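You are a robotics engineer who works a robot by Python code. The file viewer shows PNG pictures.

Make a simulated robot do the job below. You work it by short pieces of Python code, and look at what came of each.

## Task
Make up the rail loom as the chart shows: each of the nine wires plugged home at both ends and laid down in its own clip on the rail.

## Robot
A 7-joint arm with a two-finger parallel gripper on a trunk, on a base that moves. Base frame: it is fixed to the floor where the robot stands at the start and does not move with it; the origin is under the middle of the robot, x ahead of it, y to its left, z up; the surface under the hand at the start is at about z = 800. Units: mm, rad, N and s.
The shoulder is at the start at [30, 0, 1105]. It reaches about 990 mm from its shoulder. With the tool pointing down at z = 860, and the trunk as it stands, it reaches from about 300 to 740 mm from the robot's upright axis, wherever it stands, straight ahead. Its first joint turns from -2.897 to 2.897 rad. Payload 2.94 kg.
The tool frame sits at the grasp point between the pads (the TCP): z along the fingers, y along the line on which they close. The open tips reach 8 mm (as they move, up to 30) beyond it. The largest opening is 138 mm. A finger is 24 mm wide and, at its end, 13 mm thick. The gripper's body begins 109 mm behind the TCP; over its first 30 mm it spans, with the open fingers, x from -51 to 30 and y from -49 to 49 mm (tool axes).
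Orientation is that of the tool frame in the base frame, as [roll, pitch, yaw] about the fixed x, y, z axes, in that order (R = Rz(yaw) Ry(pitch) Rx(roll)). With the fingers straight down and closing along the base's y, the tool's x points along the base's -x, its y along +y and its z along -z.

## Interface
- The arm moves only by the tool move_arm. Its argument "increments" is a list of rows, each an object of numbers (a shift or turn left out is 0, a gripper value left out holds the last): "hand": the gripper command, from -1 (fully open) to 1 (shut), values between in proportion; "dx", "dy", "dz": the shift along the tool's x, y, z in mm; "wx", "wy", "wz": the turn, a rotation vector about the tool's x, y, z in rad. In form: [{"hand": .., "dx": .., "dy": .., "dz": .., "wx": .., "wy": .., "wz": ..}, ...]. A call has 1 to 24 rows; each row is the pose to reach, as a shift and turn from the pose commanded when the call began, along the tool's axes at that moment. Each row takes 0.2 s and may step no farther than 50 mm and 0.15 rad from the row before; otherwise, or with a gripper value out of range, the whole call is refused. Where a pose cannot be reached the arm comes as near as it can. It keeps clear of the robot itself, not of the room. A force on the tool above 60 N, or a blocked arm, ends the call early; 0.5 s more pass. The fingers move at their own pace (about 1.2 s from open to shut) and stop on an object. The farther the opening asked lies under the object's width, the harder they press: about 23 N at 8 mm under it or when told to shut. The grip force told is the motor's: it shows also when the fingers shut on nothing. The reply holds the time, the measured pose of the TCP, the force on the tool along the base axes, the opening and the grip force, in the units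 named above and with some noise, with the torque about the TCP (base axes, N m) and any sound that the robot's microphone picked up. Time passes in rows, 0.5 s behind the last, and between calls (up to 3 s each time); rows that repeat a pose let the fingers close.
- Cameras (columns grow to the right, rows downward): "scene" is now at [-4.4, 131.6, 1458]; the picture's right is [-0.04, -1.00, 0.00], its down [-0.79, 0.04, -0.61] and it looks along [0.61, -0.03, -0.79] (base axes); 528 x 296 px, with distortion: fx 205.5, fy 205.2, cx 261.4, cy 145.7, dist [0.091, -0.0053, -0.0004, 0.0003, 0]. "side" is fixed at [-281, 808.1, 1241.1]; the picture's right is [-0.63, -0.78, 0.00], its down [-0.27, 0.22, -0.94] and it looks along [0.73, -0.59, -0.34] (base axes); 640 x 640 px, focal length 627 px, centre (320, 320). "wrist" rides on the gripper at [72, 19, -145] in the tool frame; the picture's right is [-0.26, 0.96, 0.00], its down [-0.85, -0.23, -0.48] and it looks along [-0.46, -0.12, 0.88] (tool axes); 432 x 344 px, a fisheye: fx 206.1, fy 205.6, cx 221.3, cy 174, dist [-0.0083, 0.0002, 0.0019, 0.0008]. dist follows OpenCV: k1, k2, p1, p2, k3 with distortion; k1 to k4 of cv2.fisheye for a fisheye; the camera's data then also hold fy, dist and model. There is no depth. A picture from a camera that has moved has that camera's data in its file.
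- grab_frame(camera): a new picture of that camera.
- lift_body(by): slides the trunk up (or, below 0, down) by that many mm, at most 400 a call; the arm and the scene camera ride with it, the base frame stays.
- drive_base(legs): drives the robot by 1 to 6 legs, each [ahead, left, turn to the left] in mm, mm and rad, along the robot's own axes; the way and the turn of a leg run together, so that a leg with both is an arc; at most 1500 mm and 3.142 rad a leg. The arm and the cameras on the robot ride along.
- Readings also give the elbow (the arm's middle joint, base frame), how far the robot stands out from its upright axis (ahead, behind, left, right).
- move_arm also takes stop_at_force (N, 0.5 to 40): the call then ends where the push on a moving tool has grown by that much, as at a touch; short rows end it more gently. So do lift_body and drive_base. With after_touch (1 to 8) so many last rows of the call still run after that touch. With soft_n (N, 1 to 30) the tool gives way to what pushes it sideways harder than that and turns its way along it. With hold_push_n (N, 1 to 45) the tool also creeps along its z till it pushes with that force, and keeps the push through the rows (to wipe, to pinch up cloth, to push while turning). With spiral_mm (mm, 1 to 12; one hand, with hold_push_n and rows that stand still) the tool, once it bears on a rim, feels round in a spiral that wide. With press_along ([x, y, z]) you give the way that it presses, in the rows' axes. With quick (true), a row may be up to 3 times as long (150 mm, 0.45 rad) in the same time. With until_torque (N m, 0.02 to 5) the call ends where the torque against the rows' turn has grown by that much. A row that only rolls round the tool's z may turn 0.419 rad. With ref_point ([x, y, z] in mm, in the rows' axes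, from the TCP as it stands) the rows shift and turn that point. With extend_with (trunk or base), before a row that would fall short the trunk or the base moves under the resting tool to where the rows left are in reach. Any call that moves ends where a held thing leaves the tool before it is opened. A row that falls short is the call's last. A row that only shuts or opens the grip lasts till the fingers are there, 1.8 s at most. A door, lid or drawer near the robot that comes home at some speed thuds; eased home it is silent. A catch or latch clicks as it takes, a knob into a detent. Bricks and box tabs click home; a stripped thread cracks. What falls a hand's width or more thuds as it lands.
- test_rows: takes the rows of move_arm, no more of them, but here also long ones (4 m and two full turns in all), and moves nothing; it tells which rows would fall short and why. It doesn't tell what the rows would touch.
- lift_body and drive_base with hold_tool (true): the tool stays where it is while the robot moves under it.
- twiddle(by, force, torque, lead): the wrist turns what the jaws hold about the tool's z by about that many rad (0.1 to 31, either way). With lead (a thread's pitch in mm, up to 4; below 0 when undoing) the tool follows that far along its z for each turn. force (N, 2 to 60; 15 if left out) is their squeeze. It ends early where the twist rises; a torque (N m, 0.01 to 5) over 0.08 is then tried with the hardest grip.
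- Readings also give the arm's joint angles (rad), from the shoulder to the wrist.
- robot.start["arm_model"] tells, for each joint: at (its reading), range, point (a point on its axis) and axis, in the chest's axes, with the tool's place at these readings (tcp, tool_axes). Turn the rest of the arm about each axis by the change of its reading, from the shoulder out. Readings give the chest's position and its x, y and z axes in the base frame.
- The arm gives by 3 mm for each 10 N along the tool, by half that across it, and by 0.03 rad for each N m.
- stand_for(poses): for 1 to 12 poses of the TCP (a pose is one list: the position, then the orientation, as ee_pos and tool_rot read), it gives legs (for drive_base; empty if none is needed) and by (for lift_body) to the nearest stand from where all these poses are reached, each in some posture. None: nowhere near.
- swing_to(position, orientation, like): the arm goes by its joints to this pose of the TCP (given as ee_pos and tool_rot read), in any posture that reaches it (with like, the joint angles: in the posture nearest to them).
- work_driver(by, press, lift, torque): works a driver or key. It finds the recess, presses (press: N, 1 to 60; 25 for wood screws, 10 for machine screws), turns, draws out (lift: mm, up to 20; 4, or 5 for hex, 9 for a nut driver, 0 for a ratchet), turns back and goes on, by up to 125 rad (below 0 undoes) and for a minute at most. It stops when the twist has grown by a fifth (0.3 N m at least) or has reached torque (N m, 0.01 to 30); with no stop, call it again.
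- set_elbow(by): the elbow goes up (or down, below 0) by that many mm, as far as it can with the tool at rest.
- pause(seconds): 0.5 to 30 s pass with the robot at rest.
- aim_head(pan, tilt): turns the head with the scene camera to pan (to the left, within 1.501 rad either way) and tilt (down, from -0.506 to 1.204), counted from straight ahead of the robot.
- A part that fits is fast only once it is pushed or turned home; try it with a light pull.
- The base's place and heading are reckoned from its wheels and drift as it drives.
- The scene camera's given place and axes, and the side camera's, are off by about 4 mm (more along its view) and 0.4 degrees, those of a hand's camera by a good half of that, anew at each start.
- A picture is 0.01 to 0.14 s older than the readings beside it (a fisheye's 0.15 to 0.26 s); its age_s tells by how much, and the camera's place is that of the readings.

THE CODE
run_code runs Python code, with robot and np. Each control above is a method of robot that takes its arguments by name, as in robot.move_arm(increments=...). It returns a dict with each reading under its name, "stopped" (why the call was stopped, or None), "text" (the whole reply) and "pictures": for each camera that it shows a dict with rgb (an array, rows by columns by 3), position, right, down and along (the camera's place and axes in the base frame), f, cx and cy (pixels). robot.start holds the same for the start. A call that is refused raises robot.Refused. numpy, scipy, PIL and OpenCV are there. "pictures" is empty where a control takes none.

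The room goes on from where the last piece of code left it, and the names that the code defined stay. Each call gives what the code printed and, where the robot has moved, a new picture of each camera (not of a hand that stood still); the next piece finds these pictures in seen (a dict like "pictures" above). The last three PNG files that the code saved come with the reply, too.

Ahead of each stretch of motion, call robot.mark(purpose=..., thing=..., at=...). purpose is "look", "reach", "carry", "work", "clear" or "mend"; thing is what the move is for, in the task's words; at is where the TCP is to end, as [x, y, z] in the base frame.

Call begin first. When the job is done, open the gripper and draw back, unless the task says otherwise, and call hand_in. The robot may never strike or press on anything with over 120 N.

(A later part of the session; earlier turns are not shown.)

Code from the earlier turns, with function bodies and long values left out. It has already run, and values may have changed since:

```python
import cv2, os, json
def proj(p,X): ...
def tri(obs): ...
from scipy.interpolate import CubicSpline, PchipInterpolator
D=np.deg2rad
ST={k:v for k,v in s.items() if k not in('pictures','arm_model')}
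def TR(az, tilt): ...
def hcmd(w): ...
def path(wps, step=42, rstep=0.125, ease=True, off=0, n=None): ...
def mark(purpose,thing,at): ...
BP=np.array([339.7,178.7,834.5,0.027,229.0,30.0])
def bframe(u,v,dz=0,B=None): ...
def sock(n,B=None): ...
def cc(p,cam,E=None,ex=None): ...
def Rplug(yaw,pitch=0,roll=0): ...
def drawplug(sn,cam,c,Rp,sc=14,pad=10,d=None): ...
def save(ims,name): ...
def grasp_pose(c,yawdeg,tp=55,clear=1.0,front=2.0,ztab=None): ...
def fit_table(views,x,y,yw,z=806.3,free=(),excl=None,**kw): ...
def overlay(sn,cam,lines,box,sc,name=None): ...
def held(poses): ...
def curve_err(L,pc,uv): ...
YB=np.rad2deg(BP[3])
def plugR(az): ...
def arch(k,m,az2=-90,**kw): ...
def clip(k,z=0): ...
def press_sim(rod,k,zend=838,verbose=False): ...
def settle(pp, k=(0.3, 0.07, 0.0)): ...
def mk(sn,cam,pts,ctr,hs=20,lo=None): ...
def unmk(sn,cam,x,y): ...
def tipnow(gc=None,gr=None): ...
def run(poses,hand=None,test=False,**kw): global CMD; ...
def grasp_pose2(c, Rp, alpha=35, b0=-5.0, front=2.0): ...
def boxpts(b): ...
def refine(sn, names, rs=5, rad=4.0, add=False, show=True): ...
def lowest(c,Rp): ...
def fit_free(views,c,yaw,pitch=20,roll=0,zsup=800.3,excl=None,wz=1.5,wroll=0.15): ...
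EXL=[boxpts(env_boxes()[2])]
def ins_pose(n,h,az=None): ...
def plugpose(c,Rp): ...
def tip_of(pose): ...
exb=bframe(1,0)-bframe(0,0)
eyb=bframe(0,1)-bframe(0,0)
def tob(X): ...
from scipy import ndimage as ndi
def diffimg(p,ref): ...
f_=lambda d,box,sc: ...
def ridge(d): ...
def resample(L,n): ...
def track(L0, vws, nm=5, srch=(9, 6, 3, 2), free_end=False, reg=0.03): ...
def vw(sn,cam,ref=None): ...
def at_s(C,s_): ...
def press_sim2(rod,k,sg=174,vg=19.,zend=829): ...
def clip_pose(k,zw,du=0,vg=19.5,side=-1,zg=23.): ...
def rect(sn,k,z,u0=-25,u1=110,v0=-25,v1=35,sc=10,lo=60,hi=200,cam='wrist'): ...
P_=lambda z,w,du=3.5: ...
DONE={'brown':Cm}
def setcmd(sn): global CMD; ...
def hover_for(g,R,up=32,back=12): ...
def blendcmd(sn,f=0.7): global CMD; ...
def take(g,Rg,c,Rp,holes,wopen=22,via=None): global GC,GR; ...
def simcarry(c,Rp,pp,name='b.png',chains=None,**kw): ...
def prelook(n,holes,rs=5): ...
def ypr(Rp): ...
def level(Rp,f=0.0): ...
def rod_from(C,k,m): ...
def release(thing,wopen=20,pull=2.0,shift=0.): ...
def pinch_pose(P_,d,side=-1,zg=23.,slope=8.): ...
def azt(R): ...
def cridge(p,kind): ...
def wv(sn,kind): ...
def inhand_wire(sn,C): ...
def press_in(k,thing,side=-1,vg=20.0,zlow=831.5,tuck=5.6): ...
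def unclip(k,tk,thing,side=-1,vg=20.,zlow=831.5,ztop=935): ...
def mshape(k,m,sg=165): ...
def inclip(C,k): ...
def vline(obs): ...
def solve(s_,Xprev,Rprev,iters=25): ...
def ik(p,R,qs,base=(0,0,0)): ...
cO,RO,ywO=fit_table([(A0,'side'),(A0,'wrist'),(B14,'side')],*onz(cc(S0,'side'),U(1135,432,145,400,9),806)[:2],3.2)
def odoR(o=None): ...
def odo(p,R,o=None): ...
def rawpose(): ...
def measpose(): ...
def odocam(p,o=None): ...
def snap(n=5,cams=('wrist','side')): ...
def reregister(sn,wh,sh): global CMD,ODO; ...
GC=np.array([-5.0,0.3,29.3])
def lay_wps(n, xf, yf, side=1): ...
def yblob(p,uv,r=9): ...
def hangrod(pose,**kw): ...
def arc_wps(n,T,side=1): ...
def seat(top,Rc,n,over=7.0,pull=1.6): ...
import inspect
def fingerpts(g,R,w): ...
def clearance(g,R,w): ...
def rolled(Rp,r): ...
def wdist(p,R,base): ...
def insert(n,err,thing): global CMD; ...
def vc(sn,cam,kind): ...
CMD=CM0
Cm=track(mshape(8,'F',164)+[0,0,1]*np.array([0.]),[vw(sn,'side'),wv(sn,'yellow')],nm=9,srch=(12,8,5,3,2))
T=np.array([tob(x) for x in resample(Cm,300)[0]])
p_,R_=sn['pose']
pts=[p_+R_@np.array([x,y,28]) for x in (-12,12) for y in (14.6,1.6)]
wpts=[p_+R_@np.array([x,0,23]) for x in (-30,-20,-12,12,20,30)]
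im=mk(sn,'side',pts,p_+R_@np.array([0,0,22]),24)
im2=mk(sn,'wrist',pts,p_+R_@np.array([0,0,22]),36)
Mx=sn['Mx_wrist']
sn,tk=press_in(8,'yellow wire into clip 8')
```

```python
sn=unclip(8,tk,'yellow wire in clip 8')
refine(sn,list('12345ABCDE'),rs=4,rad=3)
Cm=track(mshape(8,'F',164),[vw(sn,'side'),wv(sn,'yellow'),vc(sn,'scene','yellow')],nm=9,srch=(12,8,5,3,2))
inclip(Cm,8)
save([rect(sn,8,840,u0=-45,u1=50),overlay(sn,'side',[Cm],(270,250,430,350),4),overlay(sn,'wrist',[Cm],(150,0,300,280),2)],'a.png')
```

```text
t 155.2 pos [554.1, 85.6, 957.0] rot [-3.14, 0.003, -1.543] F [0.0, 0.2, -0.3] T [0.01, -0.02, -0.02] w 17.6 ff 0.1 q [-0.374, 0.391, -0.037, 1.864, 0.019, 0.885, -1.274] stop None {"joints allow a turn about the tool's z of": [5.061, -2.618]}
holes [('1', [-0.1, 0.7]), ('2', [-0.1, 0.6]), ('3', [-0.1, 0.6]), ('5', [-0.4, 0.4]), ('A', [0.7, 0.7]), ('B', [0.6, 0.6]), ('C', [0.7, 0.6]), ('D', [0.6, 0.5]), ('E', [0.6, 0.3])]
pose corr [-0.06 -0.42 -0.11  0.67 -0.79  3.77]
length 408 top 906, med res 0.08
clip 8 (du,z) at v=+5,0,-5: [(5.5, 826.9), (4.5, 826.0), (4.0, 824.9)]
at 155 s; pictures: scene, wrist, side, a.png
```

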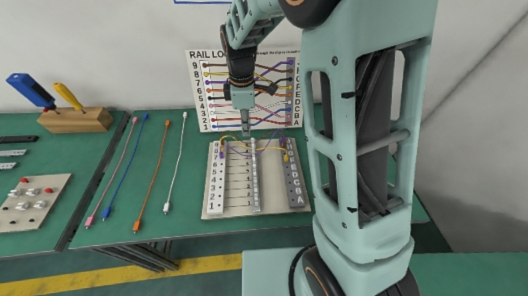

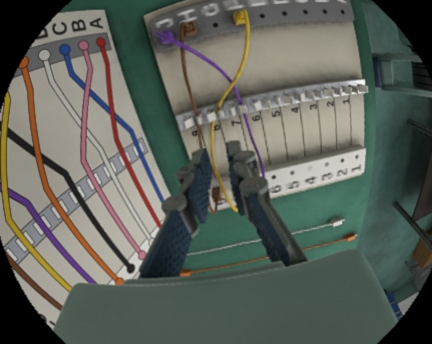

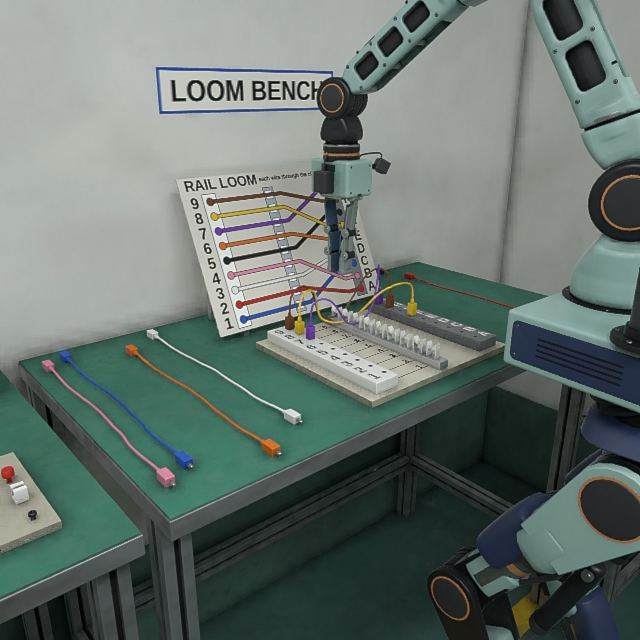

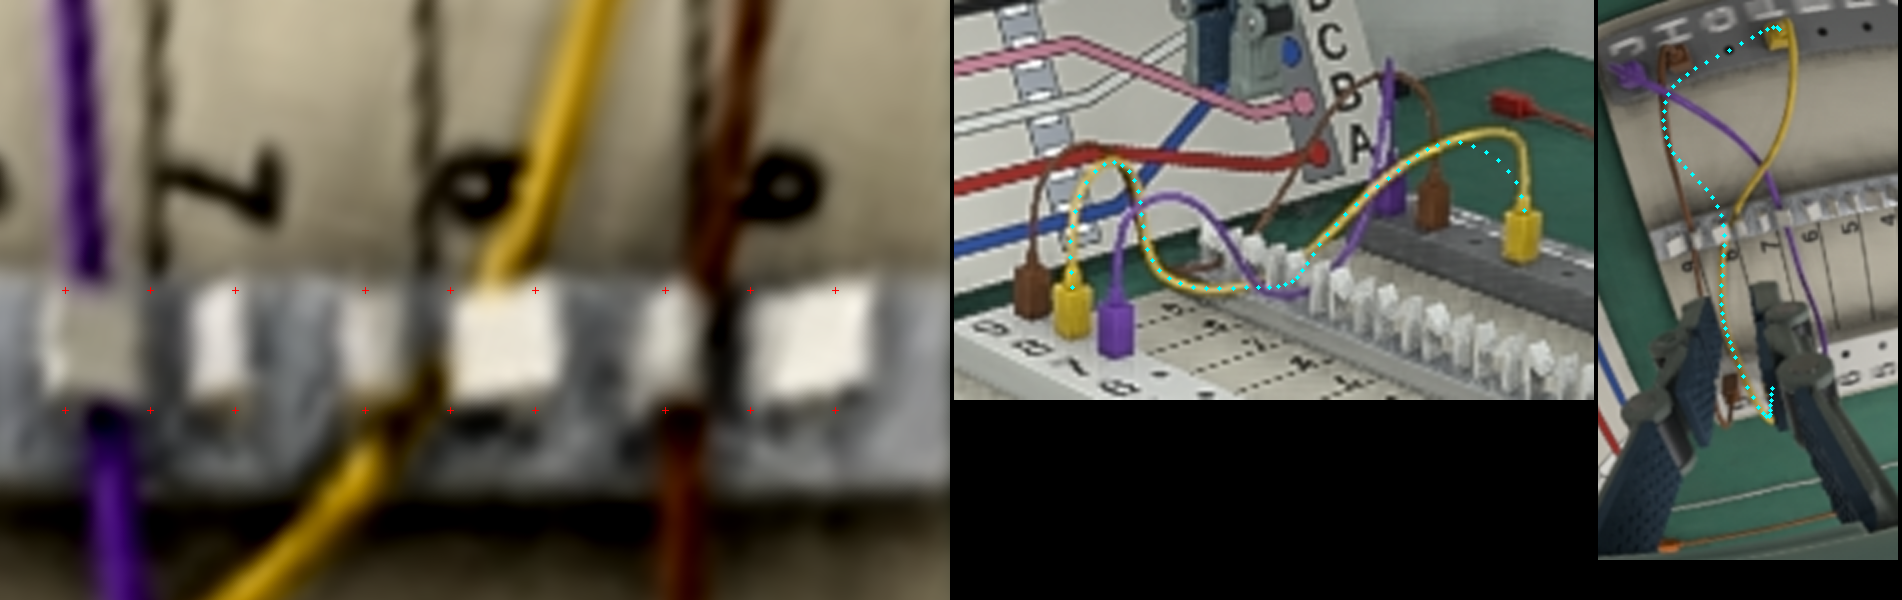

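```python
L=resample(Cm,60)[0].copy()
def fromtob(T): return np.array([bframe(0,0)*[1,1,0]+exb*u+eyb*(v-BP[4]/2)+[0,0,z] for u,v,z in T])
Ti=[(210,114.8,855),(210,112,880),(213,98,903),(222,76,900),(226,55,865),(222,30,840),(214,8,835),(205,-8,838),(185,-30,853),(165,-55,880),(152,-80,903),(148,-103,900),(150,-114,875),(150,-114.8,855)]
L=fromtob(Ti); L=CubicSpline(np.r_[0,np.cumsum(np.linalg.norm(np.diff(L,axis=0),axis=1))],L)(np.linspace(0,np.linalg.norm(np.diff(L,axis=0),axis=1).sum(),80))
Cm=track(L,[vw(sn,'side'),wv(sn,'yellow'),vc(sn,'scene','yellow')],nm=11,srch=(8,5,3,2))
inclip(Cm,8); DONE['yellow']=Cm
T=np.array([tob(x) for x in resample(Cm,300)[0]]); print([(v,T[np.argmin(np.abs(T[:,1]-v))][[0,2]].round(0).tolist()) for v in (90,70,50,35,20,8,0,-8,-20,-35,-50,-70,-90,-105)])
save([overlay(sn,'side',[Cm],(270,250,430,350),4),overlay(sn,'wrist',[Cm],(150,0,300,230),3)],'a.png')
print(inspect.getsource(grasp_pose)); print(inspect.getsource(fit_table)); print(cO,ywO)
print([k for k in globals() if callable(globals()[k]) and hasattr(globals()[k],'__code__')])
```

```text
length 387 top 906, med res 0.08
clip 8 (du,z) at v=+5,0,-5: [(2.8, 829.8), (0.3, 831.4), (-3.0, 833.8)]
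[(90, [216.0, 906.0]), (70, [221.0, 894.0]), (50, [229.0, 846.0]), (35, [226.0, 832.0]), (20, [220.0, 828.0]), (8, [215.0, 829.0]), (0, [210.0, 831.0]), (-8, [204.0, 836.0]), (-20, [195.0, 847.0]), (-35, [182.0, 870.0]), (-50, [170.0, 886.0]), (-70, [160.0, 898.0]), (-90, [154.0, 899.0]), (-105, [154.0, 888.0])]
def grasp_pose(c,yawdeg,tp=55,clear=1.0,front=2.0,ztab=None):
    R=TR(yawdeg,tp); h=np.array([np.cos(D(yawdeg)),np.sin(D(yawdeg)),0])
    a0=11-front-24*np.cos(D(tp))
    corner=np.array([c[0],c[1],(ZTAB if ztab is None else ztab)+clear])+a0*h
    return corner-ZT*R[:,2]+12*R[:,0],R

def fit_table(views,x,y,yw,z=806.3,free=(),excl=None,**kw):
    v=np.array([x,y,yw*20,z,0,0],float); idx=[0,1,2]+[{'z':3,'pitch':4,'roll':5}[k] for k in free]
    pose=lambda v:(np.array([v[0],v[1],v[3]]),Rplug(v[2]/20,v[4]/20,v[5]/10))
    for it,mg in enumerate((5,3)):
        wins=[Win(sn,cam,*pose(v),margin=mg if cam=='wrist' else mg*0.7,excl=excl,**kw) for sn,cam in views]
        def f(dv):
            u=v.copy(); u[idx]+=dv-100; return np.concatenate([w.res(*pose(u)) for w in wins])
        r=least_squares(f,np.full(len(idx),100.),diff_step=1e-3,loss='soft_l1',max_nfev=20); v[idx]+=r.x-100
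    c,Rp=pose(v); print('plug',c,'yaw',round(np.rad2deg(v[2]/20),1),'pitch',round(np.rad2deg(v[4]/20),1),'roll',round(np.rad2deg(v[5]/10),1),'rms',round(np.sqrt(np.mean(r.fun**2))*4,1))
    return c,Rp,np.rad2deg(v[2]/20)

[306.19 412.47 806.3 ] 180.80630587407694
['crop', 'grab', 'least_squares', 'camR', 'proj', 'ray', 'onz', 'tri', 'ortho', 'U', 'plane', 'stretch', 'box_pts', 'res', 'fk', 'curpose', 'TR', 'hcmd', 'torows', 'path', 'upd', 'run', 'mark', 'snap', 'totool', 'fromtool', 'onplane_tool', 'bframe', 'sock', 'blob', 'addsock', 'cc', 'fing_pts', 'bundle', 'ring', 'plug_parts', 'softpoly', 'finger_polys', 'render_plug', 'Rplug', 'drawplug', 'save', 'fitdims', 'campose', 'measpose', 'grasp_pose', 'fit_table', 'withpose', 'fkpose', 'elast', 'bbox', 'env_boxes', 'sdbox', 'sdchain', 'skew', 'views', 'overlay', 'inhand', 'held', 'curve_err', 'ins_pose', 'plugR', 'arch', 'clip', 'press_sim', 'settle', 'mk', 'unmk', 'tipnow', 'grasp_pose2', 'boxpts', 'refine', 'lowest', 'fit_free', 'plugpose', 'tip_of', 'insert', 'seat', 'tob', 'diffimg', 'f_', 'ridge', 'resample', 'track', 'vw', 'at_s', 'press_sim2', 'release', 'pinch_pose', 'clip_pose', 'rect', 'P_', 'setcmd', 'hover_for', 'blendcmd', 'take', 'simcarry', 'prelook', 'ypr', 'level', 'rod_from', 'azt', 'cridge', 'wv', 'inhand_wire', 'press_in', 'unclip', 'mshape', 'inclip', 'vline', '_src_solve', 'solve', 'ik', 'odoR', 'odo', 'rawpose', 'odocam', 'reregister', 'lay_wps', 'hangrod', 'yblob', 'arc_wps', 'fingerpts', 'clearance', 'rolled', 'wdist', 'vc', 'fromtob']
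at 155 s; pictures: a.png
```

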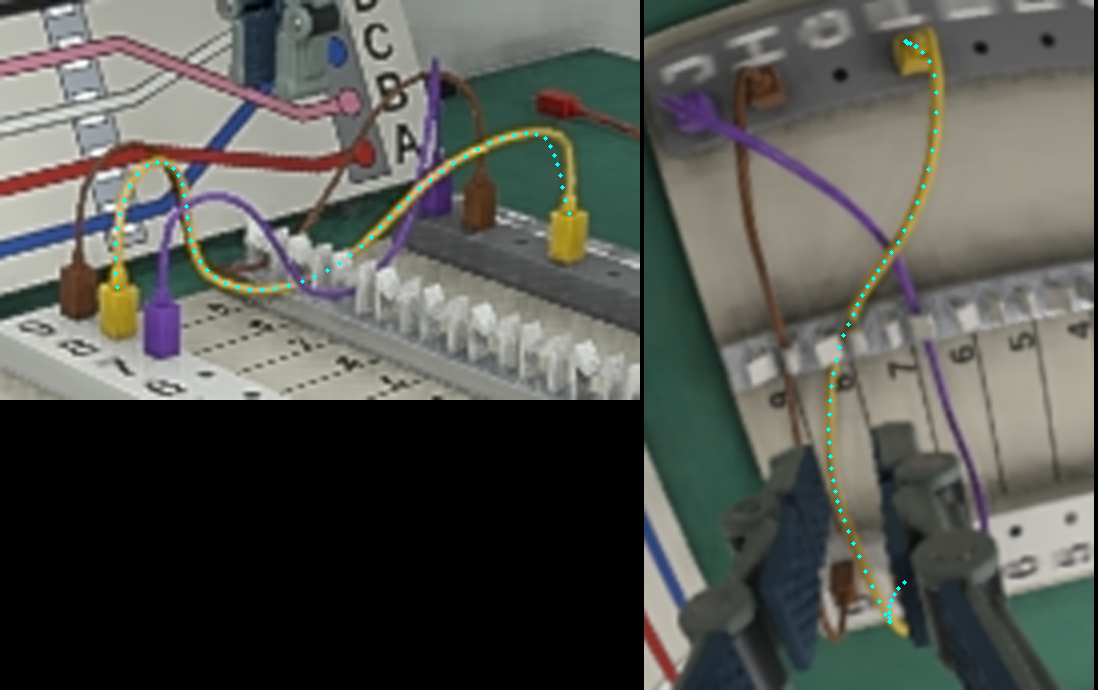

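```python
g,Rg=grasp_pose(cO,ywO,clear=1.5,front=2.4); hv=hover_for(g,Rg,28,10)
pp=settle(path([((505,225,978),TR(243,14)),((392,378,918),TR(196,44)),hv],step=45,rstep=0.14),(0.25,0,0,0))
t_=run(pp,hand=hcmd(22),test=True); print(len(pp),t_)
if t_.startswith('every'):
    mark('reach','near plug of the orange wire',g)
    run(pp,hand=hcmd(22))
    sn=snap(6)
    print('read-cmd',sn['pose'][0]-CMD[0])
    c,Rp,yw=fit_table([(sn,'wrist')],cO[0],cO[1],D(ywO))
    save([drawplug(sn,'wrist',c,Rp,pad=22),drawplug(sn,'side',cO,RO,pad=40)],'a.png')
```

```text
18 every row is in reach
t 158.9 pos [334.5, 412.8, 859.8] rot [-3.138, -0.955, -3.13] F [0.1, 0.4, 0.0] T [0.03, -0.02, 0.0] w 21.7 ff 0.0 q [-0.84, 1.23, -0.002, 0.962, 0.649, 1.688, 0.646] stop None {'mean force': [-0.03, -0.08, 0.27], "joints allow a turn about the tool's z of": [2.443, -4.189]}
read-cmd [-1.03  0.18 -1.38]
plug [306.19 413.72 806.3 ] yaw 180.8 pitch 0.0 roll 0.0 rms 4.7
at 159 s; pictures: scene, wrist, side, a.png
```

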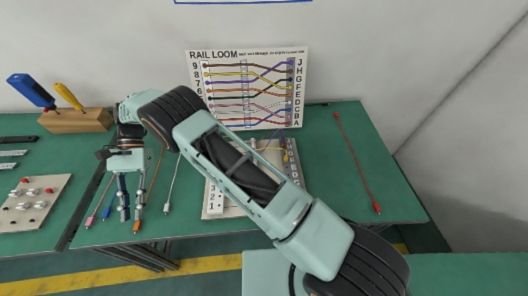

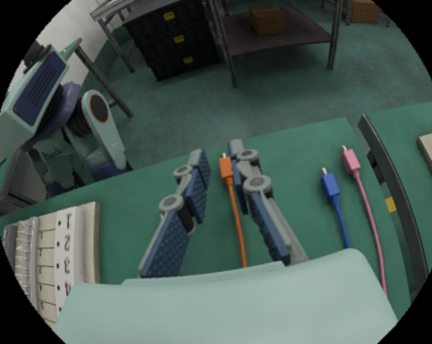

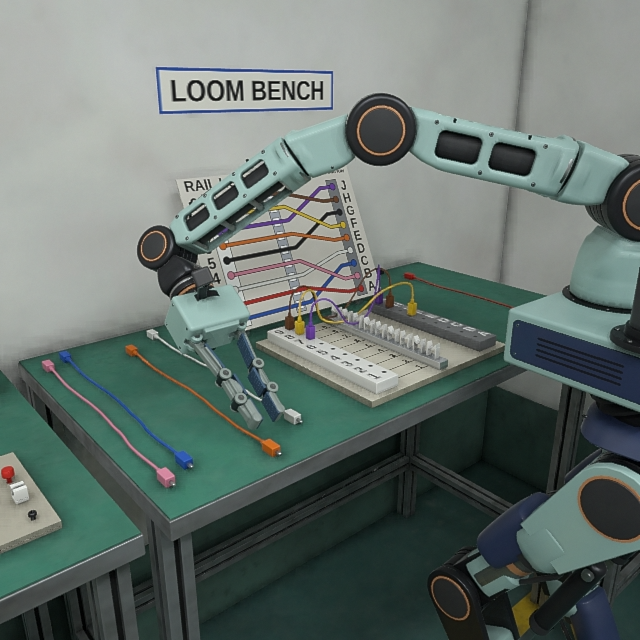

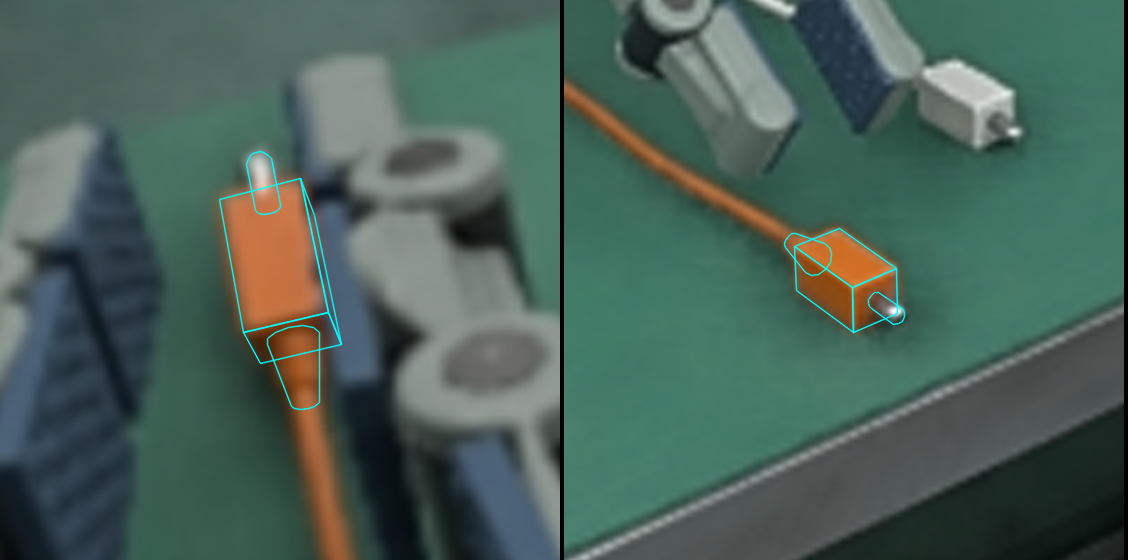

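```python
blendcmd(sn)
g,Rg=grasp_pose(c,yw,clear=1.5,front=2.4)
sn=take(g,Rg,c,Rp,None)
print(ST['width'],ST['ft_force'])
save([drawplug(sn,'wrist',*held([sn['pose']])[0],pad=14),drawplug(sn,'side',*held([sn['pose']])[0],pad=20)],'a.png')
```

```text
t 160.5 pos [328.0, 414.3, 826.9] rot [-3.141, -0.963, -3.127] F [-0.1, -0.7, 0.9] T [0.02, -0.01, -0.03] w 13.3 ff 22.4 q [-0.843, 1.293, 0.007, 0.944, 0.649, 1.653, 0.627] stop None {"joints allow a turn about the tool's z of": [2.443, -4.189]}
pose-cmd [ 0.67  0.56 -0.54]
GC [-4.57 -0.4  29.73] alpha 34.91382620280639
13.3 [-0.1, -0.7, 0.9]
at 161 s; pictures: scene, wrist, side, a.png
```

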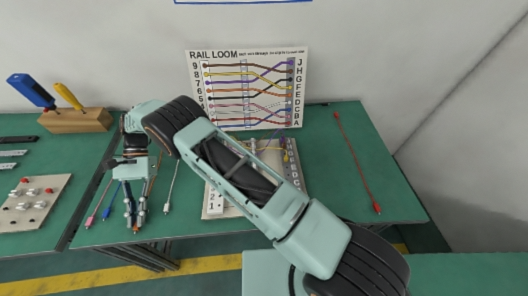

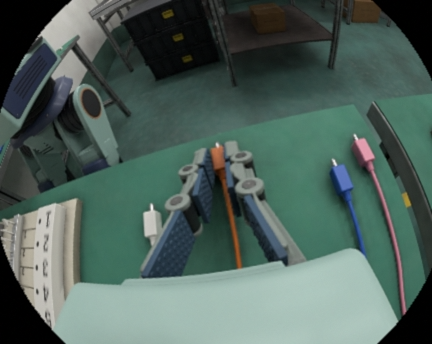

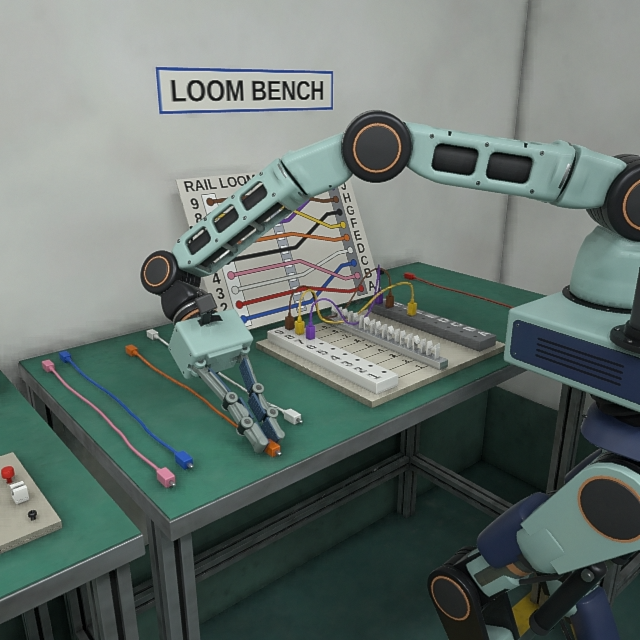

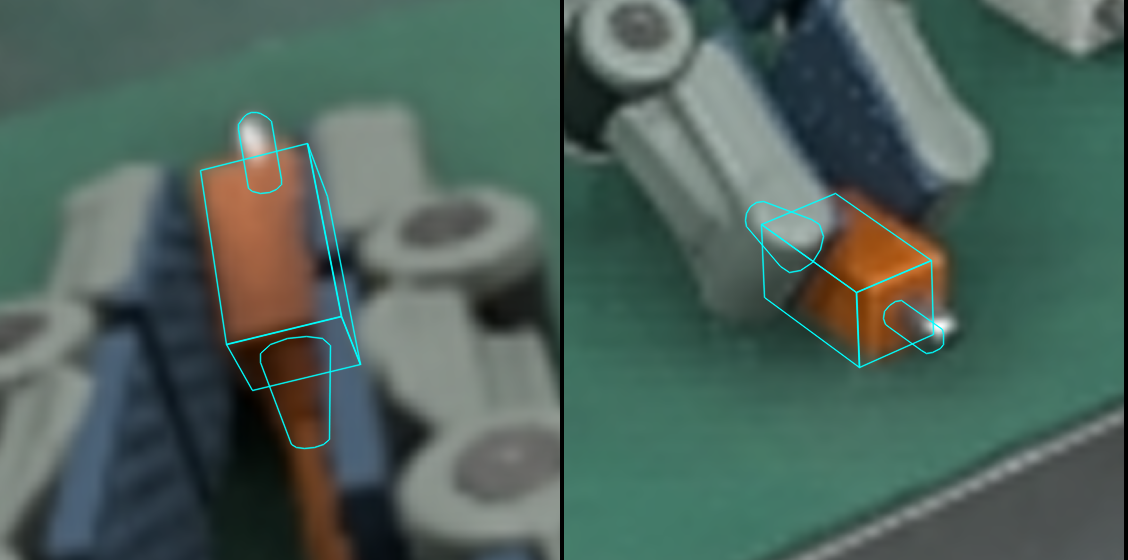

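```python
GC[1]=0.15
T=(450,318)
hang,w2=arc_wps('E',T); print(hang[0])
PP=lambda x,y,z,a,nd: plugpose((x,y,z),Rplug(D(a),D(nd)))
w1=[PP(318,413,870,181,12),PP(352,410,1020,181,40),PP(392,404,1135,186,54),PP(425,330,1150,225,55),hang]
pp=settle(path(w1,step=45,rstep=0.13))
print(len(pp),run(pp,hand=1.0,test=True))
CM0=CMD; CMD=hang; pp2=settle(path(w2,step=38,rstep=0.12)); CMD=CM0
rod,tr=simcarry(c,Rp,pp+pp2)
```

```text
[ 454.92  209.59 1176.74]
23 every row is in reach
plug2 [451. 297. 809.] yaw 93 nose-down 14 roll -0 top 929 twist 1
at 161 s; pictures: scene, wrist, side, b.png
```

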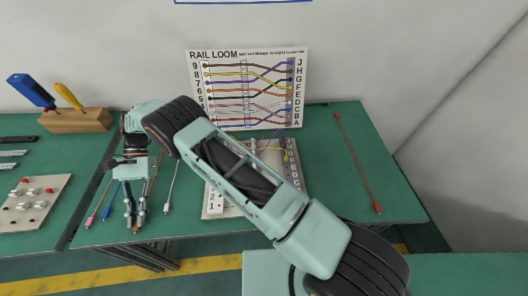

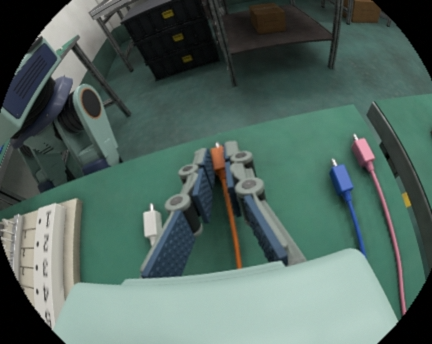

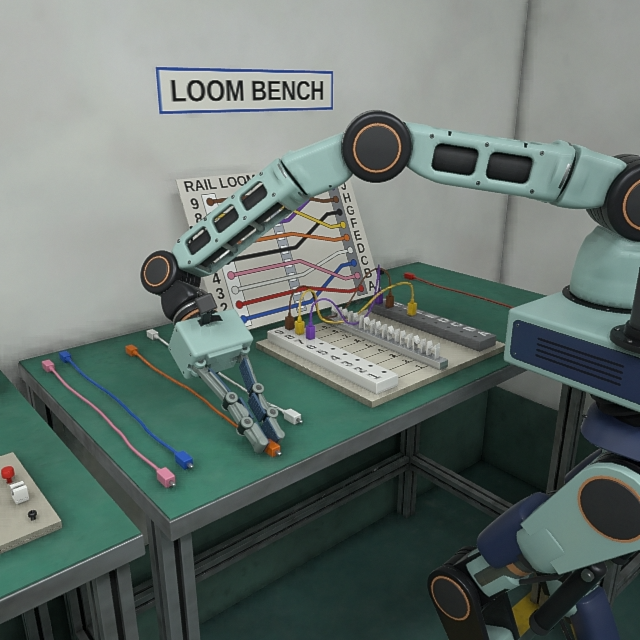

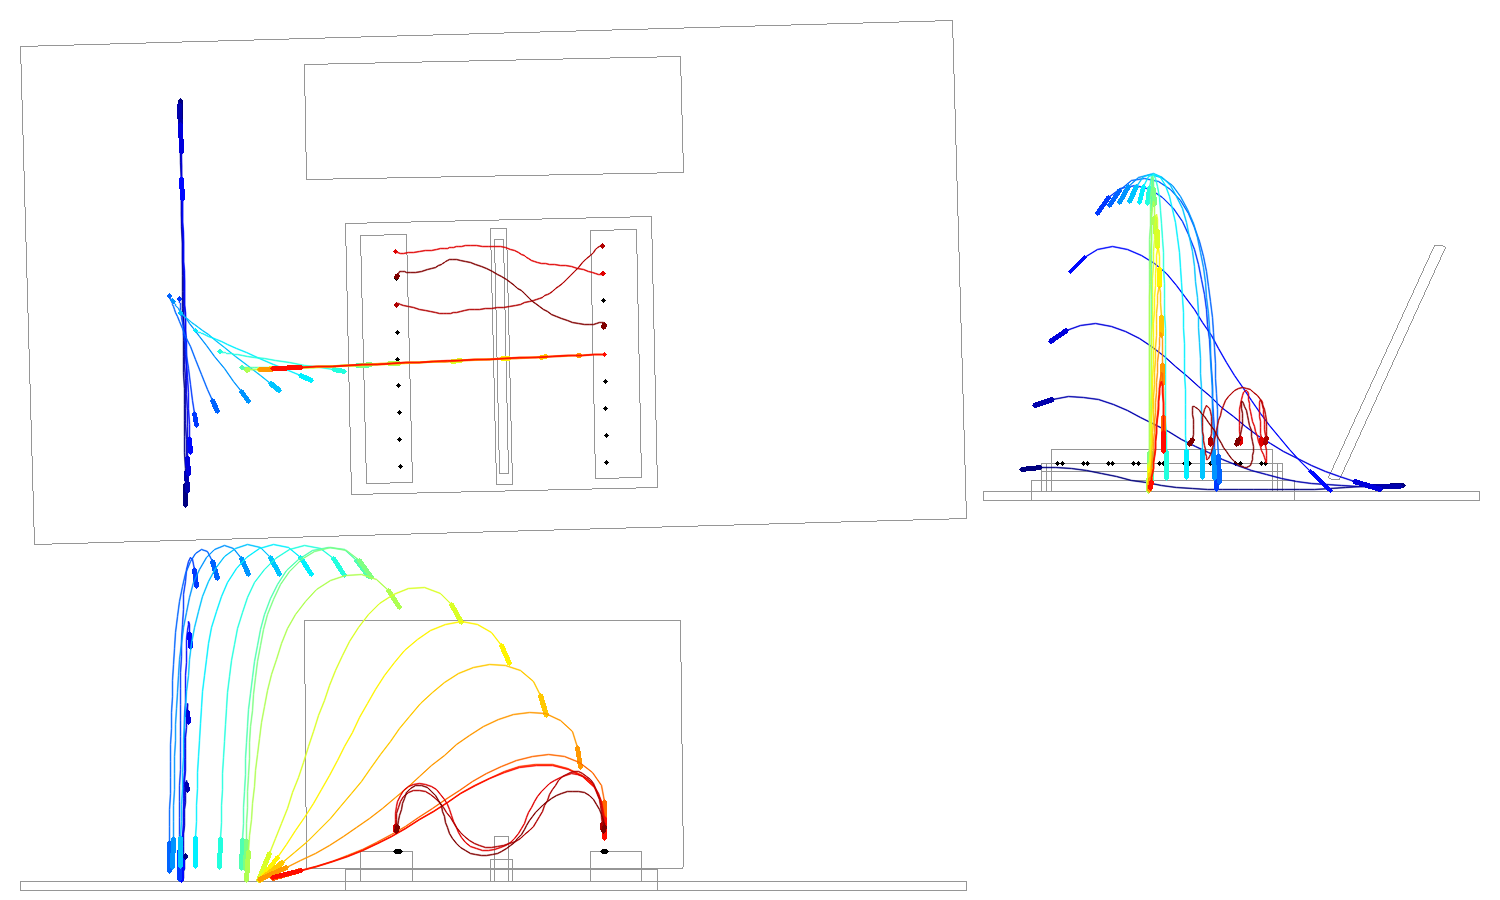

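```python
w1=[PP(318,413,870,181,12),PP(352,410,1020,181,40),PP(392,404,1138,186,54),PP(425,330,1155,225,55),hang]
pp=settle(path(w1,step=45,rstep=0.13))
mark('carry','orange wire plug to socket E',ins_pose('E',14.5)[0])
run(pp,hand=1.0)
sn=snap(6,cams=('wrist','side','scene'))
rod=hangrod(sn['pose']); print(rod.info())
save([overlay(sn,'side',[rod.nodes()],(200,100,400,420),2),overlay(sn,'scene',[rod.nodes()],(130,20,280,220),3)],'a.png')
```

```text
t 165.6 pos [456.1, 210.3, 1176.0] rot [3.141, 0.0, -1.524] F [0.6, 1.2, -0.4] T [-0.03, -0.02, 0.02] w 13.3 ff 23.1 q [-0.789, 0.147, -0.11, 1.541, 0.016, 1.456, -0.939] stop None {"joints allow a turn about the tool's z of": [4.014, -2.094]}
plug2 [450. 347. 833.] yaw 92 nose-down 88 roll 0 top 1170 twist -0
at 167 s; pictures: scene, wrist, side, a.png
```

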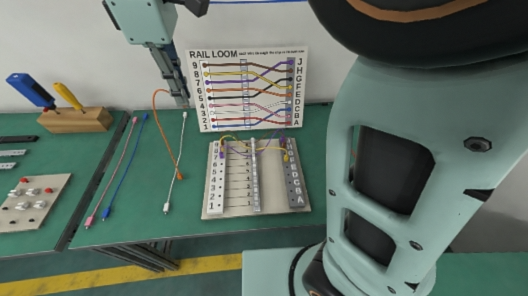

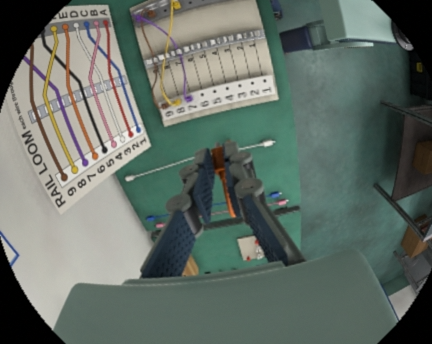

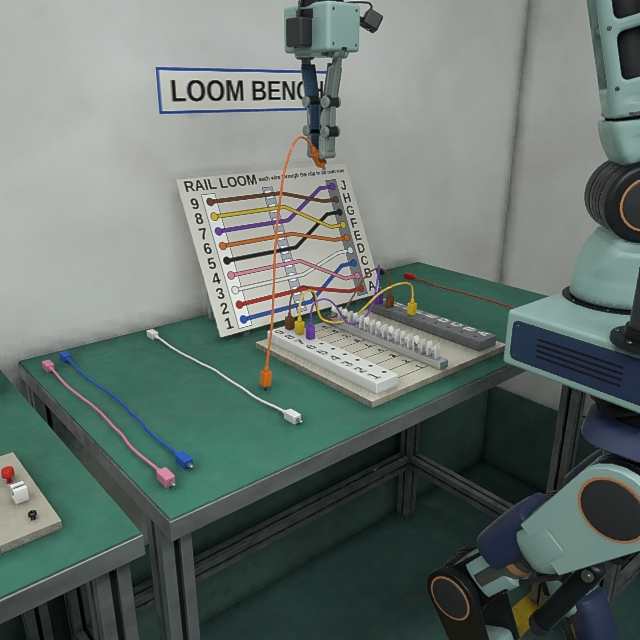

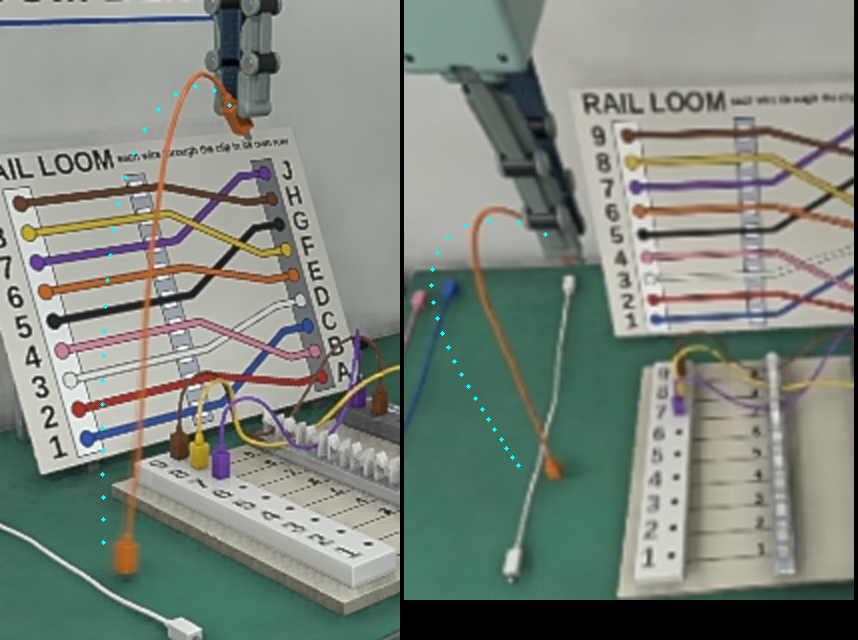

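```python
def cblob(p,uv,kind,r=9):
    a=p['f32'].astype(float); x,y=int(uv[0]),int(uv[1]); w=a[y-r:y+r+1,x-r:x+r+1]; R_,G_,B_=w[...,0],w[...,1],w[...,2]
    m={'orange':R_-B_,'red':R_-G_,'pink':R_-G_,'blue':B_-G_,'white':R_+B_,'black':-G_,'yellow':(R_+G_)/2-B_}[kind]; m=ndi.grey_opening(m,size=(3,3)); m=np.clip(m-(m.max()+np.median(m))/2,0,None)
    yy,xx=np.mgrid[-r:r+1,-r:r+1]; return np.array([x+(m*xx).sum()/m.sum(),y+(m*yy).sum()/m.sum()])
for i in range(3):
    s2=snap(1,cams=('side','scene'))
    u1=cblob(s2['side'],(265,379),'orange',12); u2=cblob(s2['scene'],(180,176),'orange',6)
    print(u1,u2,tri([(cc(s2['side'],'side'),u1),(cc(s2['scene'],'scene'),u2)]))
```

```text
[265.73 376.86] [179.01 175.74] (array([455.14, 317.89, 823.61]), array([-0.07, -0.05,  0.1 ,  0.16]))
[265.75 376.84] [179.01 175.74] (array([455.12, 317.89, 823.65]), array([-0.07, -0.05,  0.1 ,  0.16]))
[265.74 376.86] [179.01 175.75] (array([455.11, 317.91, 823.63]), array([-0.07, -0.05,  0.09,  0.16]))
at 167 s; pictures: none, as the robot has not moved
```

```python
def arc2(n,T,side=1):
    S_=sock(n); t=np.array([T[0],T[1],0])-S_*[1,1,0]; dist=np.linalg.norm(t); t/=dist; az=np.rad2deg(np.arctan2(-t[1],-t[0])); azf=(-90*side+YB); az=azf+((az-azf+180)%360-180)
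    F=np.array([T[0],T[1],800.]); P_=lambda d,z,nd,a: plugpose(F-t*d+[0,0,z],Rplug(D(a),D(nd)))
    return [P_(125,328,55,az),P_(200,293,60,az),P_(272,232,68,az),P_(min(330,dist-10),148,80,(az+azf)/2),ins_pose(n,46),ins_pose(n,14.5)]
w2=arc2('E',(455,318))
pp=settle(path(w2,step=38,rstep=0.12))
t_=run(pp,hand=1.0,test=True); print(len(pp),t_)
if t_.startswith('every'):
    run(pp,hand=1.0)
    sn,err=prelook('E',list('ABCDG'))
```

```text
15 every row is in reach
t 172.5 pos [469.1, -71.9, 878.9] rot [3.141, 0.61, -1.541] F [-0.3, 0.3, -0.7] T [0.0, 0.02, 0.01] w 13.3 ff 23.3 q [1.381, 1.007, 1.21, 2.185, -0.49, 0.78, -1.497] stop None {"joints allow a turn about the tool's z of": [5.76, -2.094]}
holes [('D', [0.5, -0.9]), ('G', [0.8, -1.2])]
pose corr [ 0.74 -0.12  1.09  0.15 -1.25  0.25]
tip-sock seen [1.75 0.34 4.4 ] cmd [ 0.  -0.   4.5] read [0.97 0.46 3.31]
at 172 s; pictures: scene, wrist, side, a.png
```

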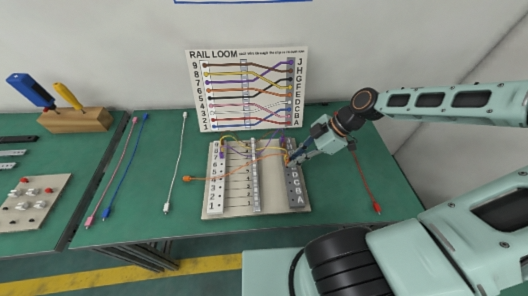

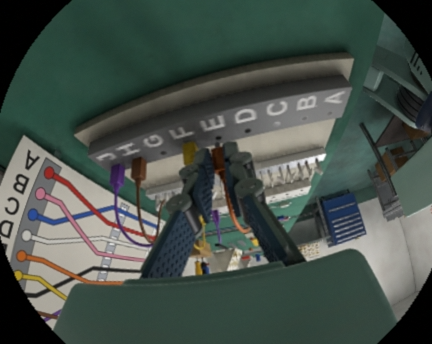

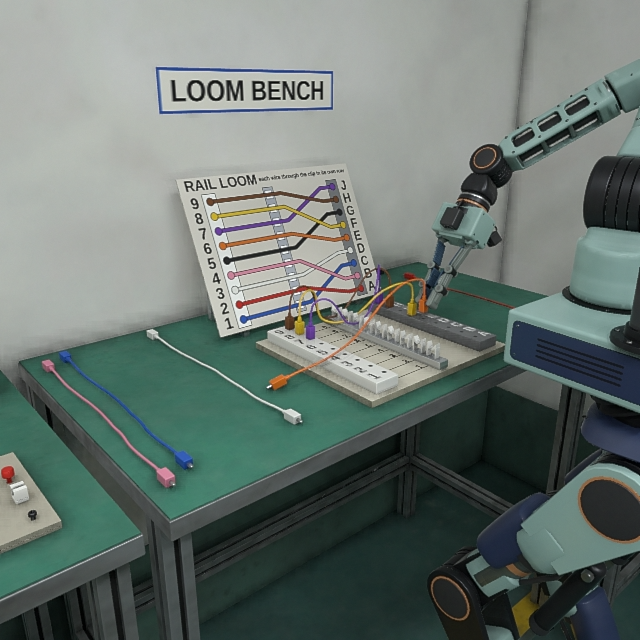

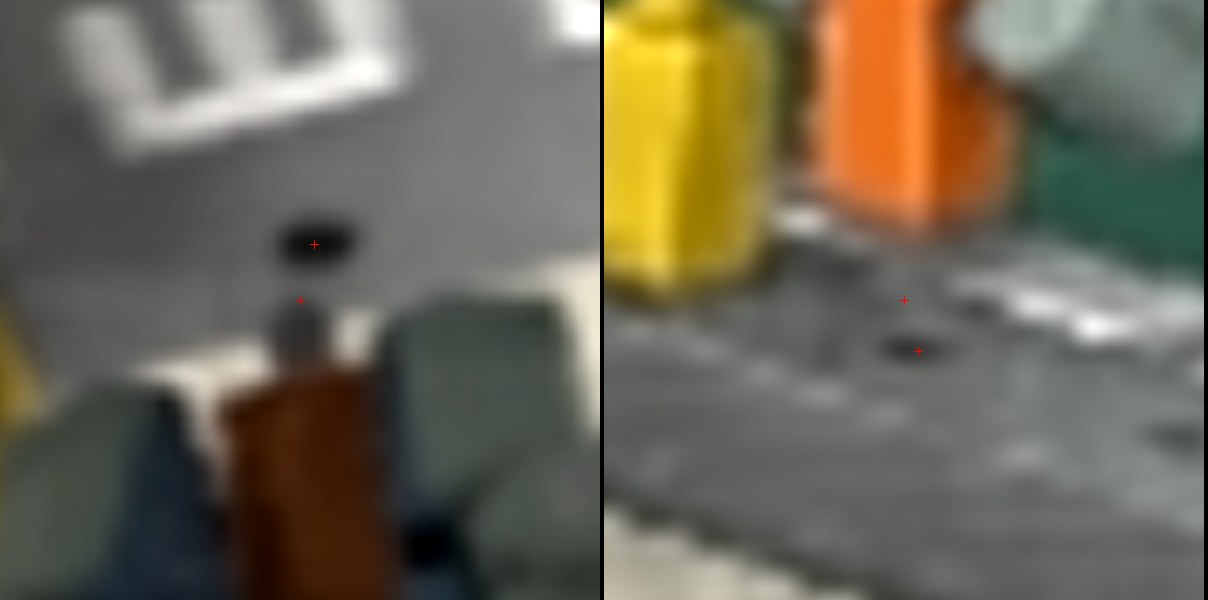

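```python
sn=snap(10); refine(sn,list('ABDEG'),add=True)
ch,Rh=held([sn['pose']])[0]; print(tip_of(sn['pose'])-sock('E'))
im=drawplug(sn,'side',ch,Rh,pad=9)
save([drawplug(sn,'wrist',ch,Rh,pad=10),im,drawplug(sn,'side',sock('F')+[0,0,11.4],plugR(-90+YB),pad=9)],'a.png')
```

```text
holes [('D', [0.5, -0.9]), ('E', [0.7, -0.9]), ('G', [0.8, -1.2])]
pose corr [ 0.73 -0.14  1.06  0.14 -1.29  0.28]
[1.75 0.32 4.37]
at 172 s; pictures: a.png
```

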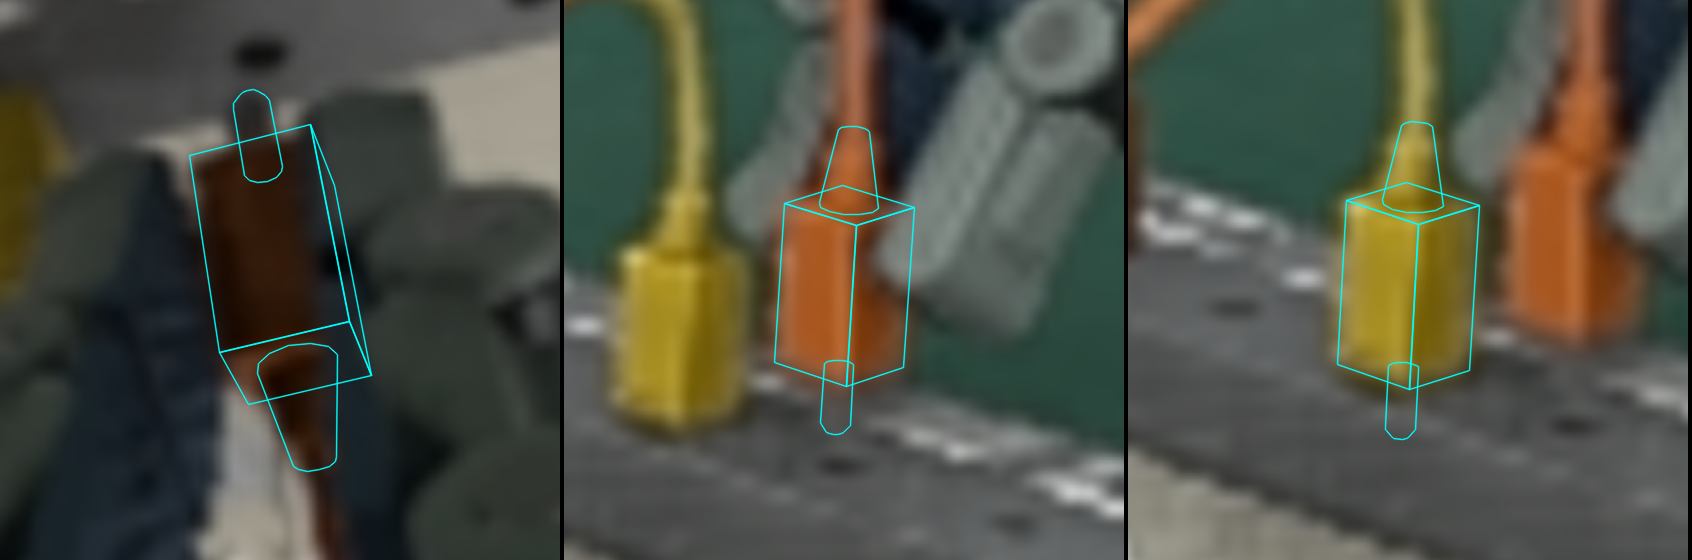

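```python
def seat(top,Rc,n,over=7.0,pull=1.6):
    r=run([(top+[0,0,h],Rc) for h in (-8,-12,-15,-10-over,-10-over)],hand=1.0)
    if r.get('heard') and 'snap' in r['heard']:
        F=r['ft_force']; zs=max(-10-over+0.43*F[2],-9.7)
        r=run([(top+[0,0,h],Rc) for h in (-12,zs+pull,zs+pull,zs+pull)],hand=1.0); print('zs',zs); return r['ft_force'][2]<-1.0
    print('NO SNAP'); return False
err=tip_of(sn['pose'])-sock('E')+np.array([0,-0.4,0])
top,Rc,ok=insert('E',err,'orange wire plug into socket E')
if ok: print(seat(top,Rc,'E'))
sn=snap(8,cams=('side','scene'))
u1=cblob(sn['side'],(278,382),'orange',10); u2=cblob(sn['scene'],(187,179),'orange',5)
X,e=tri([(cc(sn['side'],'side'),u1),(cc(sn['scene'],'scene'),u2)]); print(X,e)
cf,Rf=fit_free([(sn,'side'),(sn,'scene')],X,95,18,0,excl=EXL)
save([drawplug(sn,'side',cf,Rf,pad=18),drawplug(sn,'scene',cf,Rf,pad=14)],'a.png')
```

```text
t 173.7 pos [467.5, -72.8, 872.0] rot [-3.139, 0.612, -1.54] F [0.2, -0.5, 3.4] T [0.06, 0.0, 0.0] w 13.3 ff 23.4 q [1.377, 1.018, 1.192, 2.189, -0.503, 0.766, -1.501] stop None {"joints allow a turn about the tool's z of": [5.76, -2.094]}
depth (read) 2.5
t 174.7 pos [467.3, -72.0, 865.8] rot [-3.139, 0.624, -1.541] F [-0.8, -1.9, 21.6] T [0.29, 0.05, 0.01] w 13.3 ff 22.9 q [1.368, 1.037, 1.171, 2.182, -0.511, 0.756, -1.51] stop None {"joints allow a turn about the tool's z of": [5.76, -2.094], 'heard': 'snap'}
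t 175.7 pos [467.5, -72.0, 865.6] rot [-3.141, 0.605, -1.542] F [-0.3, -0.9, -7.9] T [-0.19, 0.0, 0.01] w 13.3 ff 23.3 q [1.365, 1.014, 1.176, 2.192, -0.511, 0.752, -1.496] stop None {'mean force': [-0.34, -1.01, -8.28], "joints allow a turn about the tool's z of": [5.76, -2.094]}
zs -7.712
True
[450.95 296.73 811.4 ] [-0.11 -0.08  0.15  0.25]
plug [452.74 297.18 809.94] yaw 77.0 pitch 16.9 roll -4.7 low 800.5 rms 5.1
at 176 s; pictures: scene, wrist, side, a.png
```

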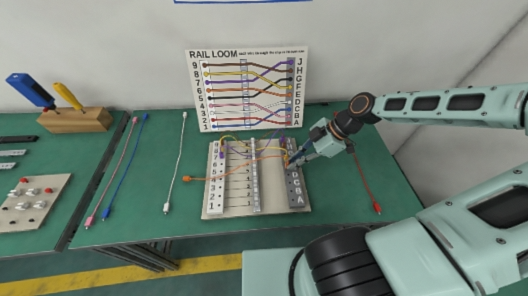

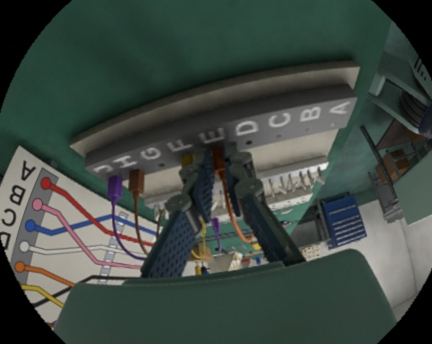

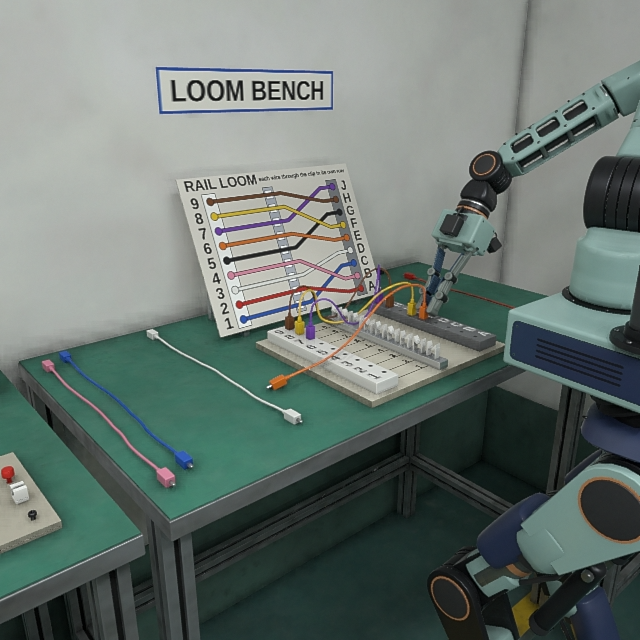

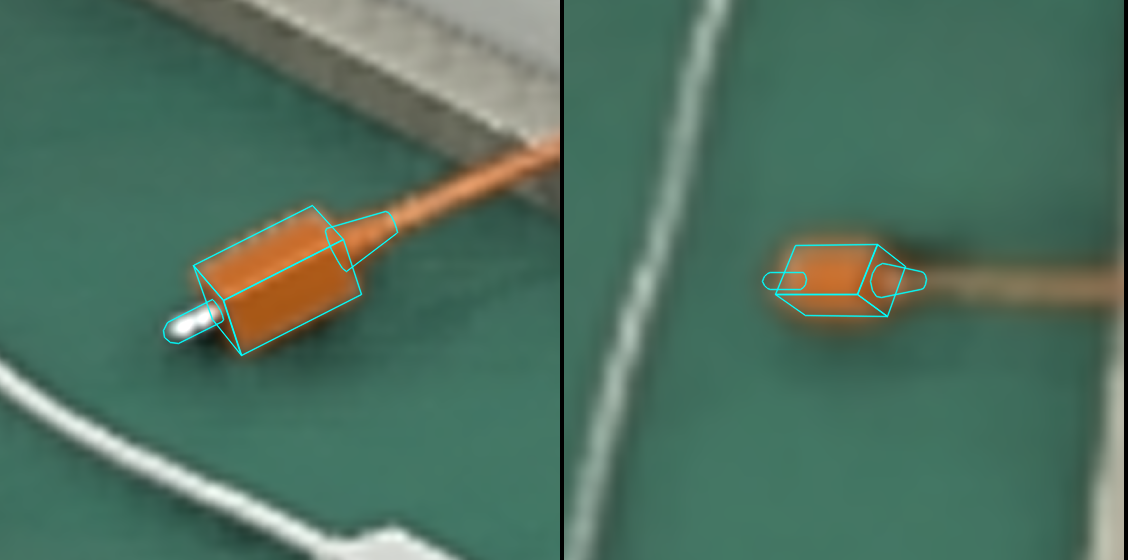

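```python
def seat(top,Rc,n,over=6.6,pull=1.6):
    r=run([(top+[0,0,h],Rc) for h in (-8,-12,-15,-10-over,-10-over)],hand=1.0)
    if r.get('heard') and 'snap' in r['heard']:
        F=r['ft_force']; zs=float(np.clip(-10-over+0.43*F[2],-9.8,-8.7))
        r=run([(top+[0,0,h],Rc) for h in (-12,zs+pull,zs+pull,zs+pull)],hand=1.0); print('zs',zs); return r['ft_force'][2]<-1.0
    print('NO SNAP'); return False
def leave(rel,wps,w,purpose,thing,at,step=45,rstep=0.14,n0=3):
    # let go and flow on to the next place
    global CMD
    CM0=CMD; CMD=(rel[-1][0],rel[-1][1]); pp=settle(path(wps,step=step,rstep=rstep),(0.25,0,0,0)); CMD=CM0
    rows=[(p,R,hcmd(w)) for p,R in pp]
    t_=run(rel+rows,test=True); print(len(rel)+len(rows),t_)
    if not t_.startswith('every'): return False
    run(rel+rows[:n0]); mark(purpose,thing,at); run(rows[n0:]); return True
g,Rg=grasp_pose2(cf,level(Rf),b0=-7.0,front=2.4); hv=hover_for(g,Rg,30,12); print(g,fingerpts(g,Rg,22)[:,2].min())
rel=release('orange wire plug in E',19,pull=2.6,shift=-1.0)
ok=leave(rel,[((465,-95,970),TR(-118,-19)),((455,45,995),TR(-192,0)),((445,205,935),TR(-262,22)),hv],23,'reach','free plug of the orange wire',g)
if ok:
    sn=snap(6,cams=('wrist','side','scene'))
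    refine(sn,list('123456'),add=False)
    cf2,Rf2=fit_free([(sn,'wrist'),(sn,'side')],cf,*ypr(Rf),excl=EXL)
    save([drawplug(sn,'wrist',cf2,Rf2,pad=22),drawplug(sn,'side',cf2,Rf2,pad=22)],'a.png')
```

```text
[449.48 283.09 834.14] 804.6991680515936
36 every row is in reach
t 177.8 pos [467.3, -95.5, 951.5] rot [3.122, 0.452, -1.853] F [-0.3, -0.8, -0.3] T [0.01, -0.01, 0.01] w 23.1 ff 0.1 q [1.569, 0.696, 1.421, 2.272, -0.347, 0.756, -1.241] stop None {"joints allow a turn about the tool's z of": [5.061, -2.443]}
t 181.2 pos [452.3, 84.3, 990.0] rot [3.092, -0.093, 2.635] F [0.2, 0.4, -1.0] T [0.01, 0.0, 0.0] w 23.1 ff 0.0 q [1.765, -0.274, 2.0, 2.131, 0.428, 0.972, 0.499] stop None {"joints allow a turn about the tool's z of": [3.142, -3.665]}
t 184.1 pos [449.1, 277.8, 873.9] rot [3.14, -0.669, 1.346] F [-0.1, -0.7, 0.8] T [0.0, 0.01, 0.02] w 23.1 ff 0.1 q [1.777, -0.716, 2.229, 2.327, 1.922, 0.963, 0.78] stop None {'mean force': [-0.03, 0.42, -0.01], "joints allow a turn about the tool's z of": [2.269, -4.014]}
holes [('5', [6.2, -1.6]), ('6', [0.7, -1.4])]
pose corr [-3.55  2.23  4.96 -3.05 -1.87 -6.16]
plug [449.8  301.3  811.67] yaw 76.3 pitch 16.8 roll 2.0 low 802.5 rms 6.7
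at 184 s; pictures: scene, wrist, side, a.png
```

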